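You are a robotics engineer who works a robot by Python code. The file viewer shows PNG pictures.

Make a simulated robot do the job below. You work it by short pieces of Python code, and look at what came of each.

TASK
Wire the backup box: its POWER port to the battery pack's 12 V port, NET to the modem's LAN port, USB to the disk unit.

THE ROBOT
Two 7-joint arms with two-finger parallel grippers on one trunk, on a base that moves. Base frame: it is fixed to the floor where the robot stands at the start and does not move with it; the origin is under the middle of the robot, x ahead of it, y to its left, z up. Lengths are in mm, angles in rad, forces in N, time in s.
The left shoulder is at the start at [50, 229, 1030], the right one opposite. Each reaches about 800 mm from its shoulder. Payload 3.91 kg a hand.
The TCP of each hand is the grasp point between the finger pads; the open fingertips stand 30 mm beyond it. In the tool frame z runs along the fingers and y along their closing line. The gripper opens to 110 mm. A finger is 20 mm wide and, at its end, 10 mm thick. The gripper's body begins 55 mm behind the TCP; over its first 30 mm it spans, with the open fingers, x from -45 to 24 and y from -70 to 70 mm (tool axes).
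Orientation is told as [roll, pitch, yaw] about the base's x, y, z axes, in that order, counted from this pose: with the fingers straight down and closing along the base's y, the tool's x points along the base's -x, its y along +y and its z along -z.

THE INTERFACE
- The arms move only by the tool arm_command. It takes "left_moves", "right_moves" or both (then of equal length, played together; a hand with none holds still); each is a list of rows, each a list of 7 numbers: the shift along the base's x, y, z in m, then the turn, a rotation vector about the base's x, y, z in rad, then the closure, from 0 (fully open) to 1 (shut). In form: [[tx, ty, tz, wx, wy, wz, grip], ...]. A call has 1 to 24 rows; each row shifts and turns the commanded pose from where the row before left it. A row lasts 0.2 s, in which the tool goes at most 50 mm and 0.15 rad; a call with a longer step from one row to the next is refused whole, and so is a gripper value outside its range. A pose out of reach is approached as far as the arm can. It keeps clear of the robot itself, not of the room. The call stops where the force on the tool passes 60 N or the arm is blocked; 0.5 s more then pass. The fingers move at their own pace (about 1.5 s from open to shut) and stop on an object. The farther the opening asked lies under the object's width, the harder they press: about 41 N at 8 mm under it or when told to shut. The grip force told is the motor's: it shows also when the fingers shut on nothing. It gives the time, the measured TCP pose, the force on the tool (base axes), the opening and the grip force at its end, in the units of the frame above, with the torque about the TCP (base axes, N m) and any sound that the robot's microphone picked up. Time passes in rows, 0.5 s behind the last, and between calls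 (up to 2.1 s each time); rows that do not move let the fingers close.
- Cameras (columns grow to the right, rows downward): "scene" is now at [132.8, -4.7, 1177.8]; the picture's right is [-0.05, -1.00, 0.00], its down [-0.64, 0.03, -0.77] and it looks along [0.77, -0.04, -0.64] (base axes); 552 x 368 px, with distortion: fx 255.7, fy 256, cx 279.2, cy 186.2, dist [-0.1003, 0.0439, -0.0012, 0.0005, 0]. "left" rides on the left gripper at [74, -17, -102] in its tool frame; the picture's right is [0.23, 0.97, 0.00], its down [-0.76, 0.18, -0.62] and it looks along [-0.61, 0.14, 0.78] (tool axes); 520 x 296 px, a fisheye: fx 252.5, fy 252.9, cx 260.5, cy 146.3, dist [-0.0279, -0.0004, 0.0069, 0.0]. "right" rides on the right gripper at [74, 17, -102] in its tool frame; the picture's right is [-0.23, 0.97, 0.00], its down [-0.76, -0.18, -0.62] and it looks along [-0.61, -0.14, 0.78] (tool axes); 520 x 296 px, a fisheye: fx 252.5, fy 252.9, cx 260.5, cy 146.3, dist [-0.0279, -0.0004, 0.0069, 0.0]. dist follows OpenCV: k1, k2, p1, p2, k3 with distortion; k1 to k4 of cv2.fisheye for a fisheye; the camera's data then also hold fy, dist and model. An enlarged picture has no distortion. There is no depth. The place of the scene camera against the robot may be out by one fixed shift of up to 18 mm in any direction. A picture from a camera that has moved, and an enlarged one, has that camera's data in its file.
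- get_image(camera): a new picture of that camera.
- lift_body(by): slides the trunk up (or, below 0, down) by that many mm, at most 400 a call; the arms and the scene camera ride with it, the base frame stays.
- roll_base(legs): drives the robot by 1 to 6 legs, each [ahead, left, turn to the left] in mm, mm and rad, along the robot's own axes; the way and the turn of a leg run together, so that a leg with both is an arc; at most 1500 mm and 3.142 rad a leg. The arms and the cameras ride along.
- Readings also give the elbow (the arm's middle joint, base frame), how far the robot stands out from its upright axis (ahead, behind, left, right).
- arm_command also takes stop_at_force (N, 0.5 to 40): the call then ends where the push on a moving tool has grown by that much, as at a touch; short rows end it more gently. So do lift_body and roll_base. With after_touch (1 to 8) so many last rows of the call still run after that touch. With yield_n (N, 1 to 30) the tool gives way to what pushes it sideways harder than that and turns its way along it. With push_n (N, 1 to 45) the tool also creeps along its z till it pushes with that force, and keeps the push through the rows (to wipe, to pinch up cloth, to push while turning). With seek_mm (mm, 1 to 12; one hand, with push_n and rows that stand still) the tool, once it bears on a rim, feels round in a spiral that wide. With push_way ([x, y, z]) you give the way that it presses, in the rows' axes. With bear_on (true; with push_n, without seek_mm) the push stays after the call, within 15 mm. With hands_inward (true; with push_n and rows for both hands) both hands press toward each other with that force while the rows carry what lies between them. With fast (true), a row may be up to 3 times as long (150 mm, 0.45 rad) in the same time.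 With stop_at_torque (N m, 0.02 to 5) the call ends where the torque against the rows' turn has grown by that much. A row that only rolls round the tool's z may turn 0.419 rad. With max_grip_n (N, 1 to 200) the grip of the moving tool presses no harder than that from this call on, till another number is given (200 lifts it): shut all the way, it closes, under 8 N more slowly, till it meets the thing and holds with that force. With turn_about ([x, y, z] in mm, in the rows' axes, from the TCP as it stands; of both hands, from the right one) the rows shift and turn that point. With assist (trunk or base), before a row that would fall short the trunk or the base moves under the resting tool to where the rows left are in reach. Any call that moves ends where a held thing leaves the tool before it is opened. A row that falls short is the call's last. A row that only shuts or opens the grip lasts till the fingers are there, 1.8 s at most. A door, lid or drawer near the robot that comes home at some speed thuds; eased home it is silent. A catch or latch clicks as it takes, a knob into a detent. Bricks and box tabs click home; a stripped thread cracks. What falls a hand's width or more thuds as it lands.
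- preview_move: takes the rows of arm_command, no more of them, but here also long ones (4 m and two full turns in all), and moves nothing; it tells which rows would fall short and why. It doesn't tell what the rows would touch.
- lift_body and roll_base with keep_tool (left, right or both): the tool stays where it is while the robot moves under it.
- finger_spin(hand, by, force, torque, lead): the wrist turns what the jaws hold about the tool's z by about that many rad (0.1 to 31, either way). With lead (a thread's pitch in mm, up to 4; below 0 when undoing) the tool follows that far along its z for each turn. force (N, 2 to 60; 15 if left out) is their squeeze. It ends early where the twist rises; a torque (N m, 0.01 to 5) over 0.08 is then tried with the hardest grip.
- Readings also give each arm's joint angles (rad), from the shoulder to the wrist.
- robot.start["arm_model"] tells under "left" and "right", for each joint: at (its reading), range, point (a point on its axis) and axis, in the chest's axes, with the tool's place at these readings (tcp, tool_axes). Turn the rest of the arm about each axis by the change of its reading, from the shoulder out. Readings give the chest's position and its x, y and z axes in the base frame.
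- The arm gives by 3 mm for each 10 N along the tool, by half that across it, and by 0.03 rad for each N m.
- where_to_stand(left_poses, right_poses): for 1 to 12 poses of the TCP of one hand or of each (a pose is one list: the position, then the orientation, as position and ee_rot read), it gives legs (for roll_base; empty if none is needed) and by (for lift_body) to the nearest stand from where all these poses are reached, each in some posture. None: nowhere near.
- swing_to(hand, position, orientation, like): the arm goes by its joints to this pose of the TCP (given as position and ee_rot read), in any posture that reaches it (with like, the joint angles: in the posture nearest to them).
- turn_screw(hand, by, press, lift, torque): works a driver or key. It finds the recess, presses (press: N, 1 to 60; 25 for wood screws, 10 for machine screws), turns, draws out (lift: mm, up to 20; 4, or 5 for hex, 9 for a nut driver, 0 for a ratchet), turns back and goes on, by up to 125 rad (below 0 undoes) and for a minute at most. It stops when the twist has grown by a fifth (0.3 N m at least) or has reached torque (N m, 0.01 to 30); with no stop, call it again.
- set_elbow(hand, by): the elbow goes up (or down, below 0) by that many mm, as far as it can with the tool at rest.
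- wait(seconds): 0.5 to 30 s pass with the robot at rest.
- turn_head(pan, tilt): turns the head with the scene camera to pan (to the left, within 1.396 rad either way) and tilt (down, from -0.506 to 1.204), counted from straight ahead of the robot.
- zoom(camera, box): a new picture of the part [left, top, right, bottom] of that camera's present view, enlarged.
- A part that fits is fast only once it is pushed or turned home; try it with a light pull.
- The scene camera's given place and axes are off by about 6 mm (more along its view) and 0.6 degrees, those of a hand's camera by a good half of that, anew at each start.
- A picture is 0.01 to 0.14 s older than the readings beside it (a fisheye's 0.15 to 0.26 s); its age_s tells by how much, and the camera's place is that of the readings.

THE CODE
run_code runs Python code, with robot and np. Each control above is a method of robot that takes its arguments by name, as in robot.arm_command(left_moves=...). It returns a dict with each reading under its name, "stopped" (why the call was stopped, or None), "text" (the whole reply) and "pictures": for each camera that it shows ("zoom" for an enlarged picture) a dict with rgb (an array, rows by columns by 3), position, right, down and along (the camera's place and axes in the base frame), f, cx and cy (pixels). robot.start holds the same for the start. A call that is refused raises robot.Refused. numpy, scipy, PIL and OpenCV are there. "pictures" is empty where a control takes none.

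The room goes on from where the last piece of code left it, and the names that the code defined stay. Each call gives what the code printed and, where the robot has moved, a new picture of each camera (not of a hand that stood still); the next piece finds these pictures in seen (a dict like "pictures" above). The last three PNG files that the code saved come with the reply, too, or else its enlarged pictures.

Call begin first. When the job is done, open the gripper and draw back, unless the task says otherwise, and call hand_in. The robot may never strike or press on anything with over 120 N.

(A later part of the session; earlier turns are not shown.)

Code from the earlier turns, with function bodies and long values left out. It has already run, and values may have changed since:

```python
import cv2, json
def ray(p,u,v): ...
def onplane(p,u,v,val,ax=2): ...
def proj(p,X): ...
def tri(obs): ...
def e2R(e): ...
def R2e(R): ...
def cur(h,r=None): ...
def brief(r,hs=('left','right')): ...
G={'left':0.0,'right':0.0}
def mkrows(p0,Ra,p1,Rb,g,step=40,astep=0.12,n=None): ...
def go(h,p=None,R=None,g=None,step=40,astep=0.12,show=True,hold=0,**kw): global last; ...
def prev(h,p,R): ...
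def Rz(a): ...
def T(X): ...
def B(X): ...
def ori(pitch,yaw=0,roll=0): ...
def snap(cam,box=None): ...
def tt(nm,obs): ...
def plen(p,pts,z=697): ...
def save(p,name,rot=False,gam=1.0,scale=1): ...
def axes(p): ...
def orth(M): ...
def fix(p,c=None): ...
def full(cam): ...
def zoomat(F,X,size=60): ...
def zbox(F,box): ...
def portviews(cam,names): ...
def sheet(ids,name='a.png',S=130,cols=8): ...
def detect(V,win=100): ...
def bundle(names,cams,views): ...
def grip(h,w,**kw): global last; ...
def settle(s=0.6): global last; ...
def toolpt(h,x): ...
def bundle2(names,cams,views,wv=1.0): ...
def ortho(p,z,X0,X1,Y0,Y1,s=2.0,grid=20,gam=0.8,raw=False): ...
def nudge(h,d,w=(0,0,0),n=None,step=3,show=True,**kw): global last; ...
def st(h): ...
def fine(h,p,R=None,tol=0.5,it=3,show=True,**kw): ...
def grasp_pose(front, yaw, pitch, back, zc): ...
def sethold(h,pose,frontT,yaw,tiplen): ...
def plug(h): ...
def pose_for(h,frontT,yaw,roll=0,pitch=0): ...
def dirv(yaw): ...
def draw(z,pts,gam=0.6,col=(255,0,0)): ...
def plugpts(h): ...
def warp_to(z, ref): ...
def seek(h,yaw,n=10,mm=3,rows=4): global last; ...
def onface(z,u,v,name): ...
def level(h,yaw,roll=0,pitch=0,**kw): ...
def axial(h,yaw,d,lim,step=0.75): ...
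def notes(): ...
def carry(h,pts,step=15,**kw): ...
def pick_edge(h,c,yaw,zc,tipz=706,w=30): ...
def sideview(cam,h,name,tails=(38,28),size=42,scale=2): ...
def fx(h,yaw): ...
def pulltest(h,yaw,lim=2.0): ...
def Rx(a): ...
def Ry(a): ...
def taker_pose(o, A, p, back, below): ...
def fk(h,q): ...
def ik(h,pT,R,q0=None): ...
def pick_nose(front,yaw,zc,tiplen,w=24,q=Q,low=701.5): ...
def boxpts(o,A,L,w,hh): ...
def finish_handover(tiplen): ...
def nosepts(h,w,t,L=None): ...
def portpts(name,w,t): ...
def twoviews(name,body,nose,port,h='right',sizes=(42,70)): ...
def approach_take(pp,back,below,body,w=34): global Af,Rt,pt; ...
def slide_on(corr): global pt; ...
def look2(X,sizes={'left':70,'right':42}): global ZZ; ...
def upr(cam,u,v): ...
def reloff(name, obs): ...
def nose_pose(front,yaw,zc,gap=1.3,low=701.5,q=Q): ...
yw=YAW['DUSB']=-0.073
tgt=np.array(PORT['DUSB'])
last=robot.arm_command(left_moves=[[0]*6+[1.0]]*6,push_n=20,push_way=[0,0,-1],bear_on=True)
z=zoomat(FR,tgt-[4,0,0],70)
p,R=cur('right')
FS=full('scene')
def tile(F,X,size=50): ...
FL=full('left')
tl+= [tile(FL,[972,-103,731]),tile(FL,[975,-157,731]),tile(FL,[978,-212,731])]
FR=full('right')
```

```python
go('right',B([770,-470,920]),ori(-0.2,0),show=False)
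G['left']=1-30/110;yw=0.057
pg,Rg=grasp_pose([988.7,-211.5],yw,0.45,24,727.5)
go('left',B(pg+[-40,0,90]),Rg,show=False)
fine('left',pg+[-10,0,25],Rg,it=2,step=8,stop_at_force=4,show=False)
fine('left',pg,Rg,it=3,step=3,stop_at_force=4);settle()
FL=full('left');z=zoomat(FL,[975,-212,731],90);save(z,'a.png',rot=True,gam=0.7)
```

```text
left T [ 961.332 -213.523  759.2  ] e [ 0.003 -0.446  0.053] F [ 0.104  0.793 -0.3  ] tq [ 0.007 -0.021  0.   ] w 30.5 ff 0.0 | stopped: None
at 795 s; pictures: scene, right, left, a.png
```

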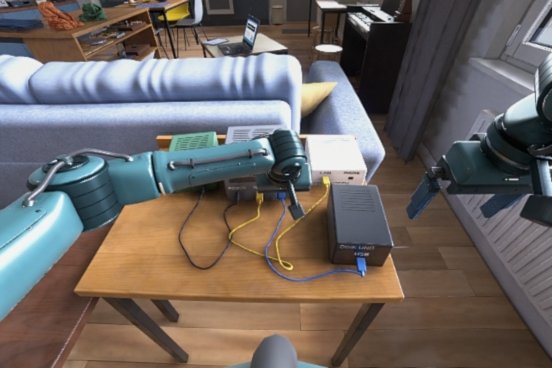

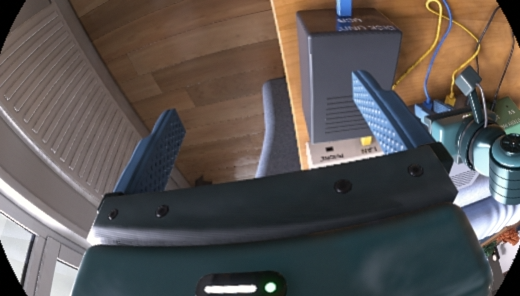

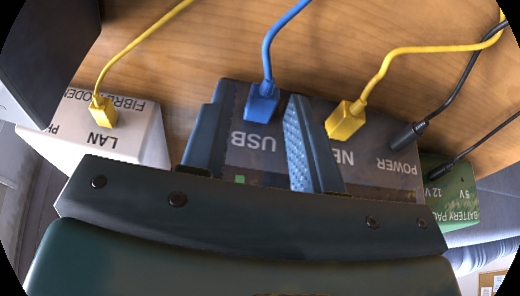

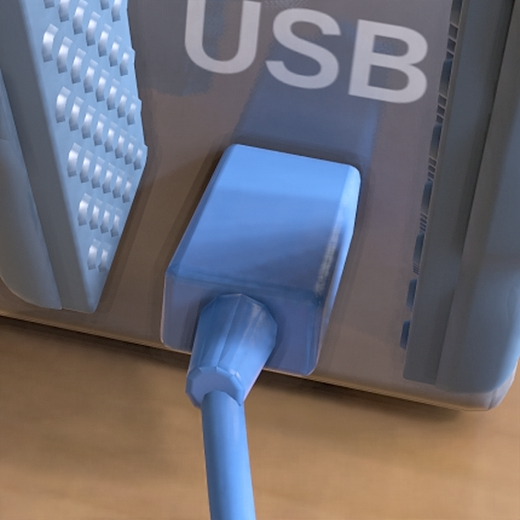

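```python
nudge('left',[0,0.8,0],show=False)
grip('left',0);settle();st('left');sethold('left',cur('left'),[988.7,-211.5,731.5],yw,8)
for k in range(8):
    axial('left',yw,1.2,9,step=0.6)
    if last['stopped'] or fx('left',yw)<-12:break
for k in range(8):
    if fx('left',yw)>-4.5:break
    axial('left',yw,-1.0,30)
grip('left',30);st('left')
p,R=cur('left');nudge('left',T(-R[:,2]*50),step=5,stop_at_force=5)
go('left',B([940,-190,880]),ori(-0.1,0),show=False,g=0)
fine('left',[990,-140,890],ori(0.15,0),it=1);settle();FL=full('left')
save(np.hstack([tile(FL,[972,-103,731]),tile(FL,[975,-157,731]),tile(FL,[978,-212,731])]),'a.png')
```

```text
left T [ 960.957 -211.76   759.4  ] e [ 0.003 -0.446  0.053] F [-0.263 -0.47  -0.5  ] tq [-0.031 -0.006  0.01 ] w 14.7 ff 40.3 | stopped: None
front [ 988.717 -211.582  731.618] axis [ 0.998  0.056 -0.003] F [-2.175 -0.199 -0.8  ] [] None
front [ 988.745 -211.623  731.561] axis [ 0.998  0.056 -0.005] F [-4.955  1.243  0.5  ] [] None
front [ 988.733 -211.651  731.652] axis [ 0.998  0.057 -0.009] F [-6.392  1.718  0.3  ] [] None
front [ 988.67  -212.448  730.813] axis [ 0.998  0.06  -0.014] F [-10.312   1.442  -1.1  ] [] None
front [ 988.672 -212.54   730.814] axis [ 0.998  0.057 -0.014] F [-14.096   1.344   1.   ] [] None
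front [ 988.66  -212.649  730.715] axis [ 0.998  0.058 -0.014] F [-10.391   1.559   0.9  ] [] None
front [ 988.7   -212.591  730.751] axis [ 0.998  0.058 -0.009] F [-8.806  1.87  -0.9  ] [] None
front [ 988.672 -212.538  730.723] axis [ 0.998  0.06  -0.01 ] F [-4.82   1.421  0.4  ] [] None
front [ 988.759 -212.583  730.692] axis [ 0.998  0.057 -0.004] F [-2.488 -0.242 -0.1  ] [] None
left T [ 963.186 -212.455  760.1  ] e [ 0.003 -0.448  0.056] F [ 0.375  0.556 -0.6  ] tq [ 0.01  -0.001  0.01 ] w 29.6 ff 0.1 | stopped: None
left T [ 942.526 -213.888  805.5  ] e [ 0.001 -0.448  0.056] F [-0.767  0.302  0.   ] tq [ 0.003  0.02  -0.02 ] w 29.6 ff 0.1 | stopped: None
left T [ 989.631 -142.089  889.6  ] e [0.    0.148 0.   ] F [-0.397  0.052  0.9  ] tq [ 0.037 -0.025  0.   ] w 109.9 ff 0.0 | stopped: None
at 808 s; pictures: scene, left, a.png
```

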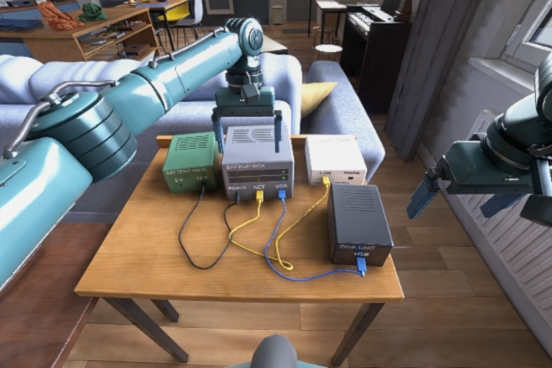

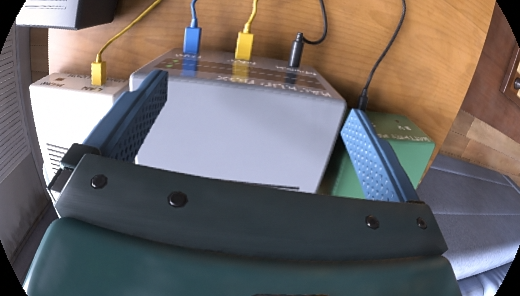

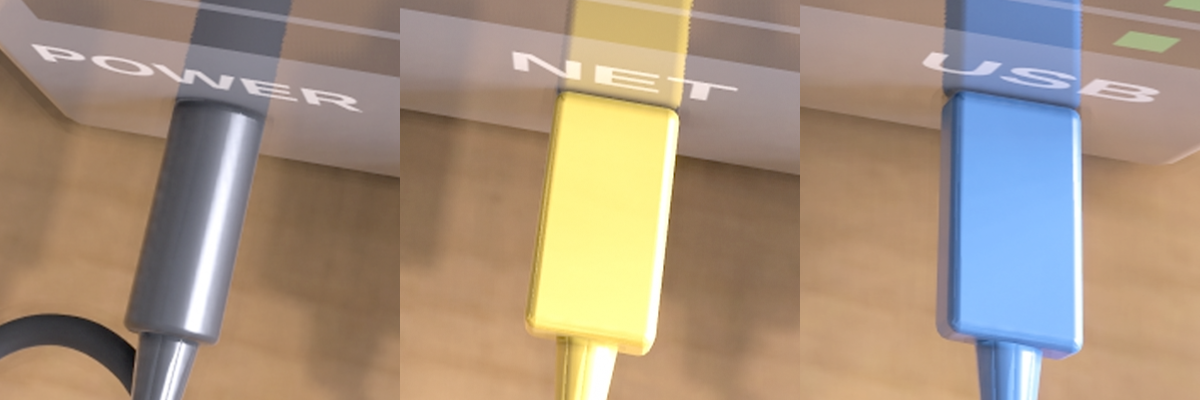

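```python
go('left',B([760,80,970]),ori(-0.1,0),g=0,show=False)
go('right',B([740,-520,970]),ori(-0.1,0),g=0,show=False)
settle(5);brief(last)
FS=full('scene');save(zoomat(FS,[890,-180,730],260),'a.png',scale=1.7)
last=robot.turn_head(pan=0.7,tilt=0.75)
save(last['pictures']['scene'],'b.png',scale=1.3)
last=robot.turn_head(pan=0.0,tilt=0.75)
```

```text
t 816.0 stopped: None
  left [741.4 178.7 972.9] [-0.003 -0.093  0.134] F [0.1 0.1 0.6] T [0.02 0.02 0.  ] w 109.9 ff 0.1
     q [ 1.698  1.222 -1.229  2.149  1.792 -1.873  0.967] elbow [ 530.3  376.9 1054.4]
  right [ 797.5 -417.9  970.4] [-0.008 -0.107  0.132] F [0.5 0.5 0.3] T [-0.01  0.01  0.02] w 109.8 ff 0.1
     q [ 2.292  1.333 -1.868  2.224 -1.279  1.73  -2.253] elbow [ 614.4 -661.5 1085.2]
Traceback (most recent call last):
  File "code123", line 6, in <module>
    save(last['pictures']['scene'],'b.png',scale=1.3)
         ~~~~~~~~~~~~~~~~^^^^^^^^^
KeyError: 'scene'
at 817 s; pictures: scene, right, left, a.png
```

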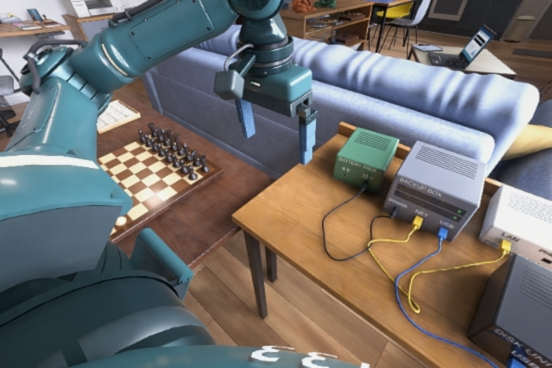

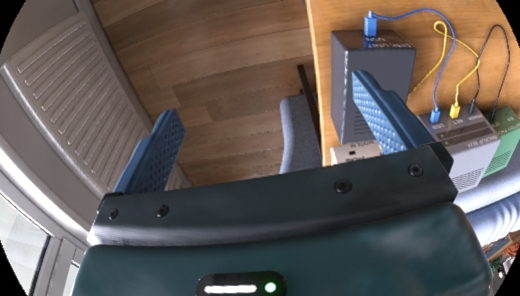

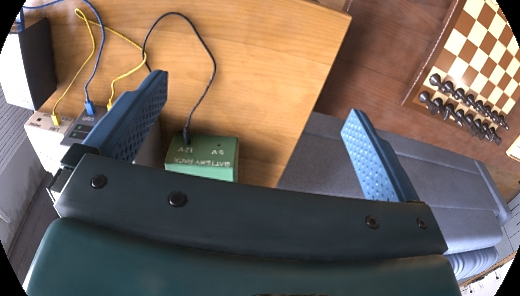

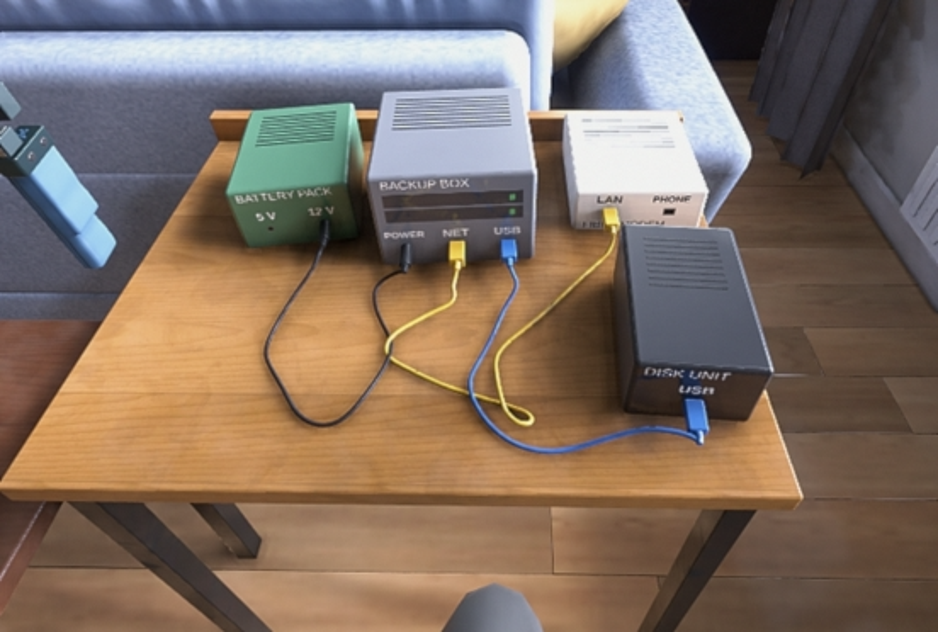

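Request:
hand_in()

```text
Handed in.
```

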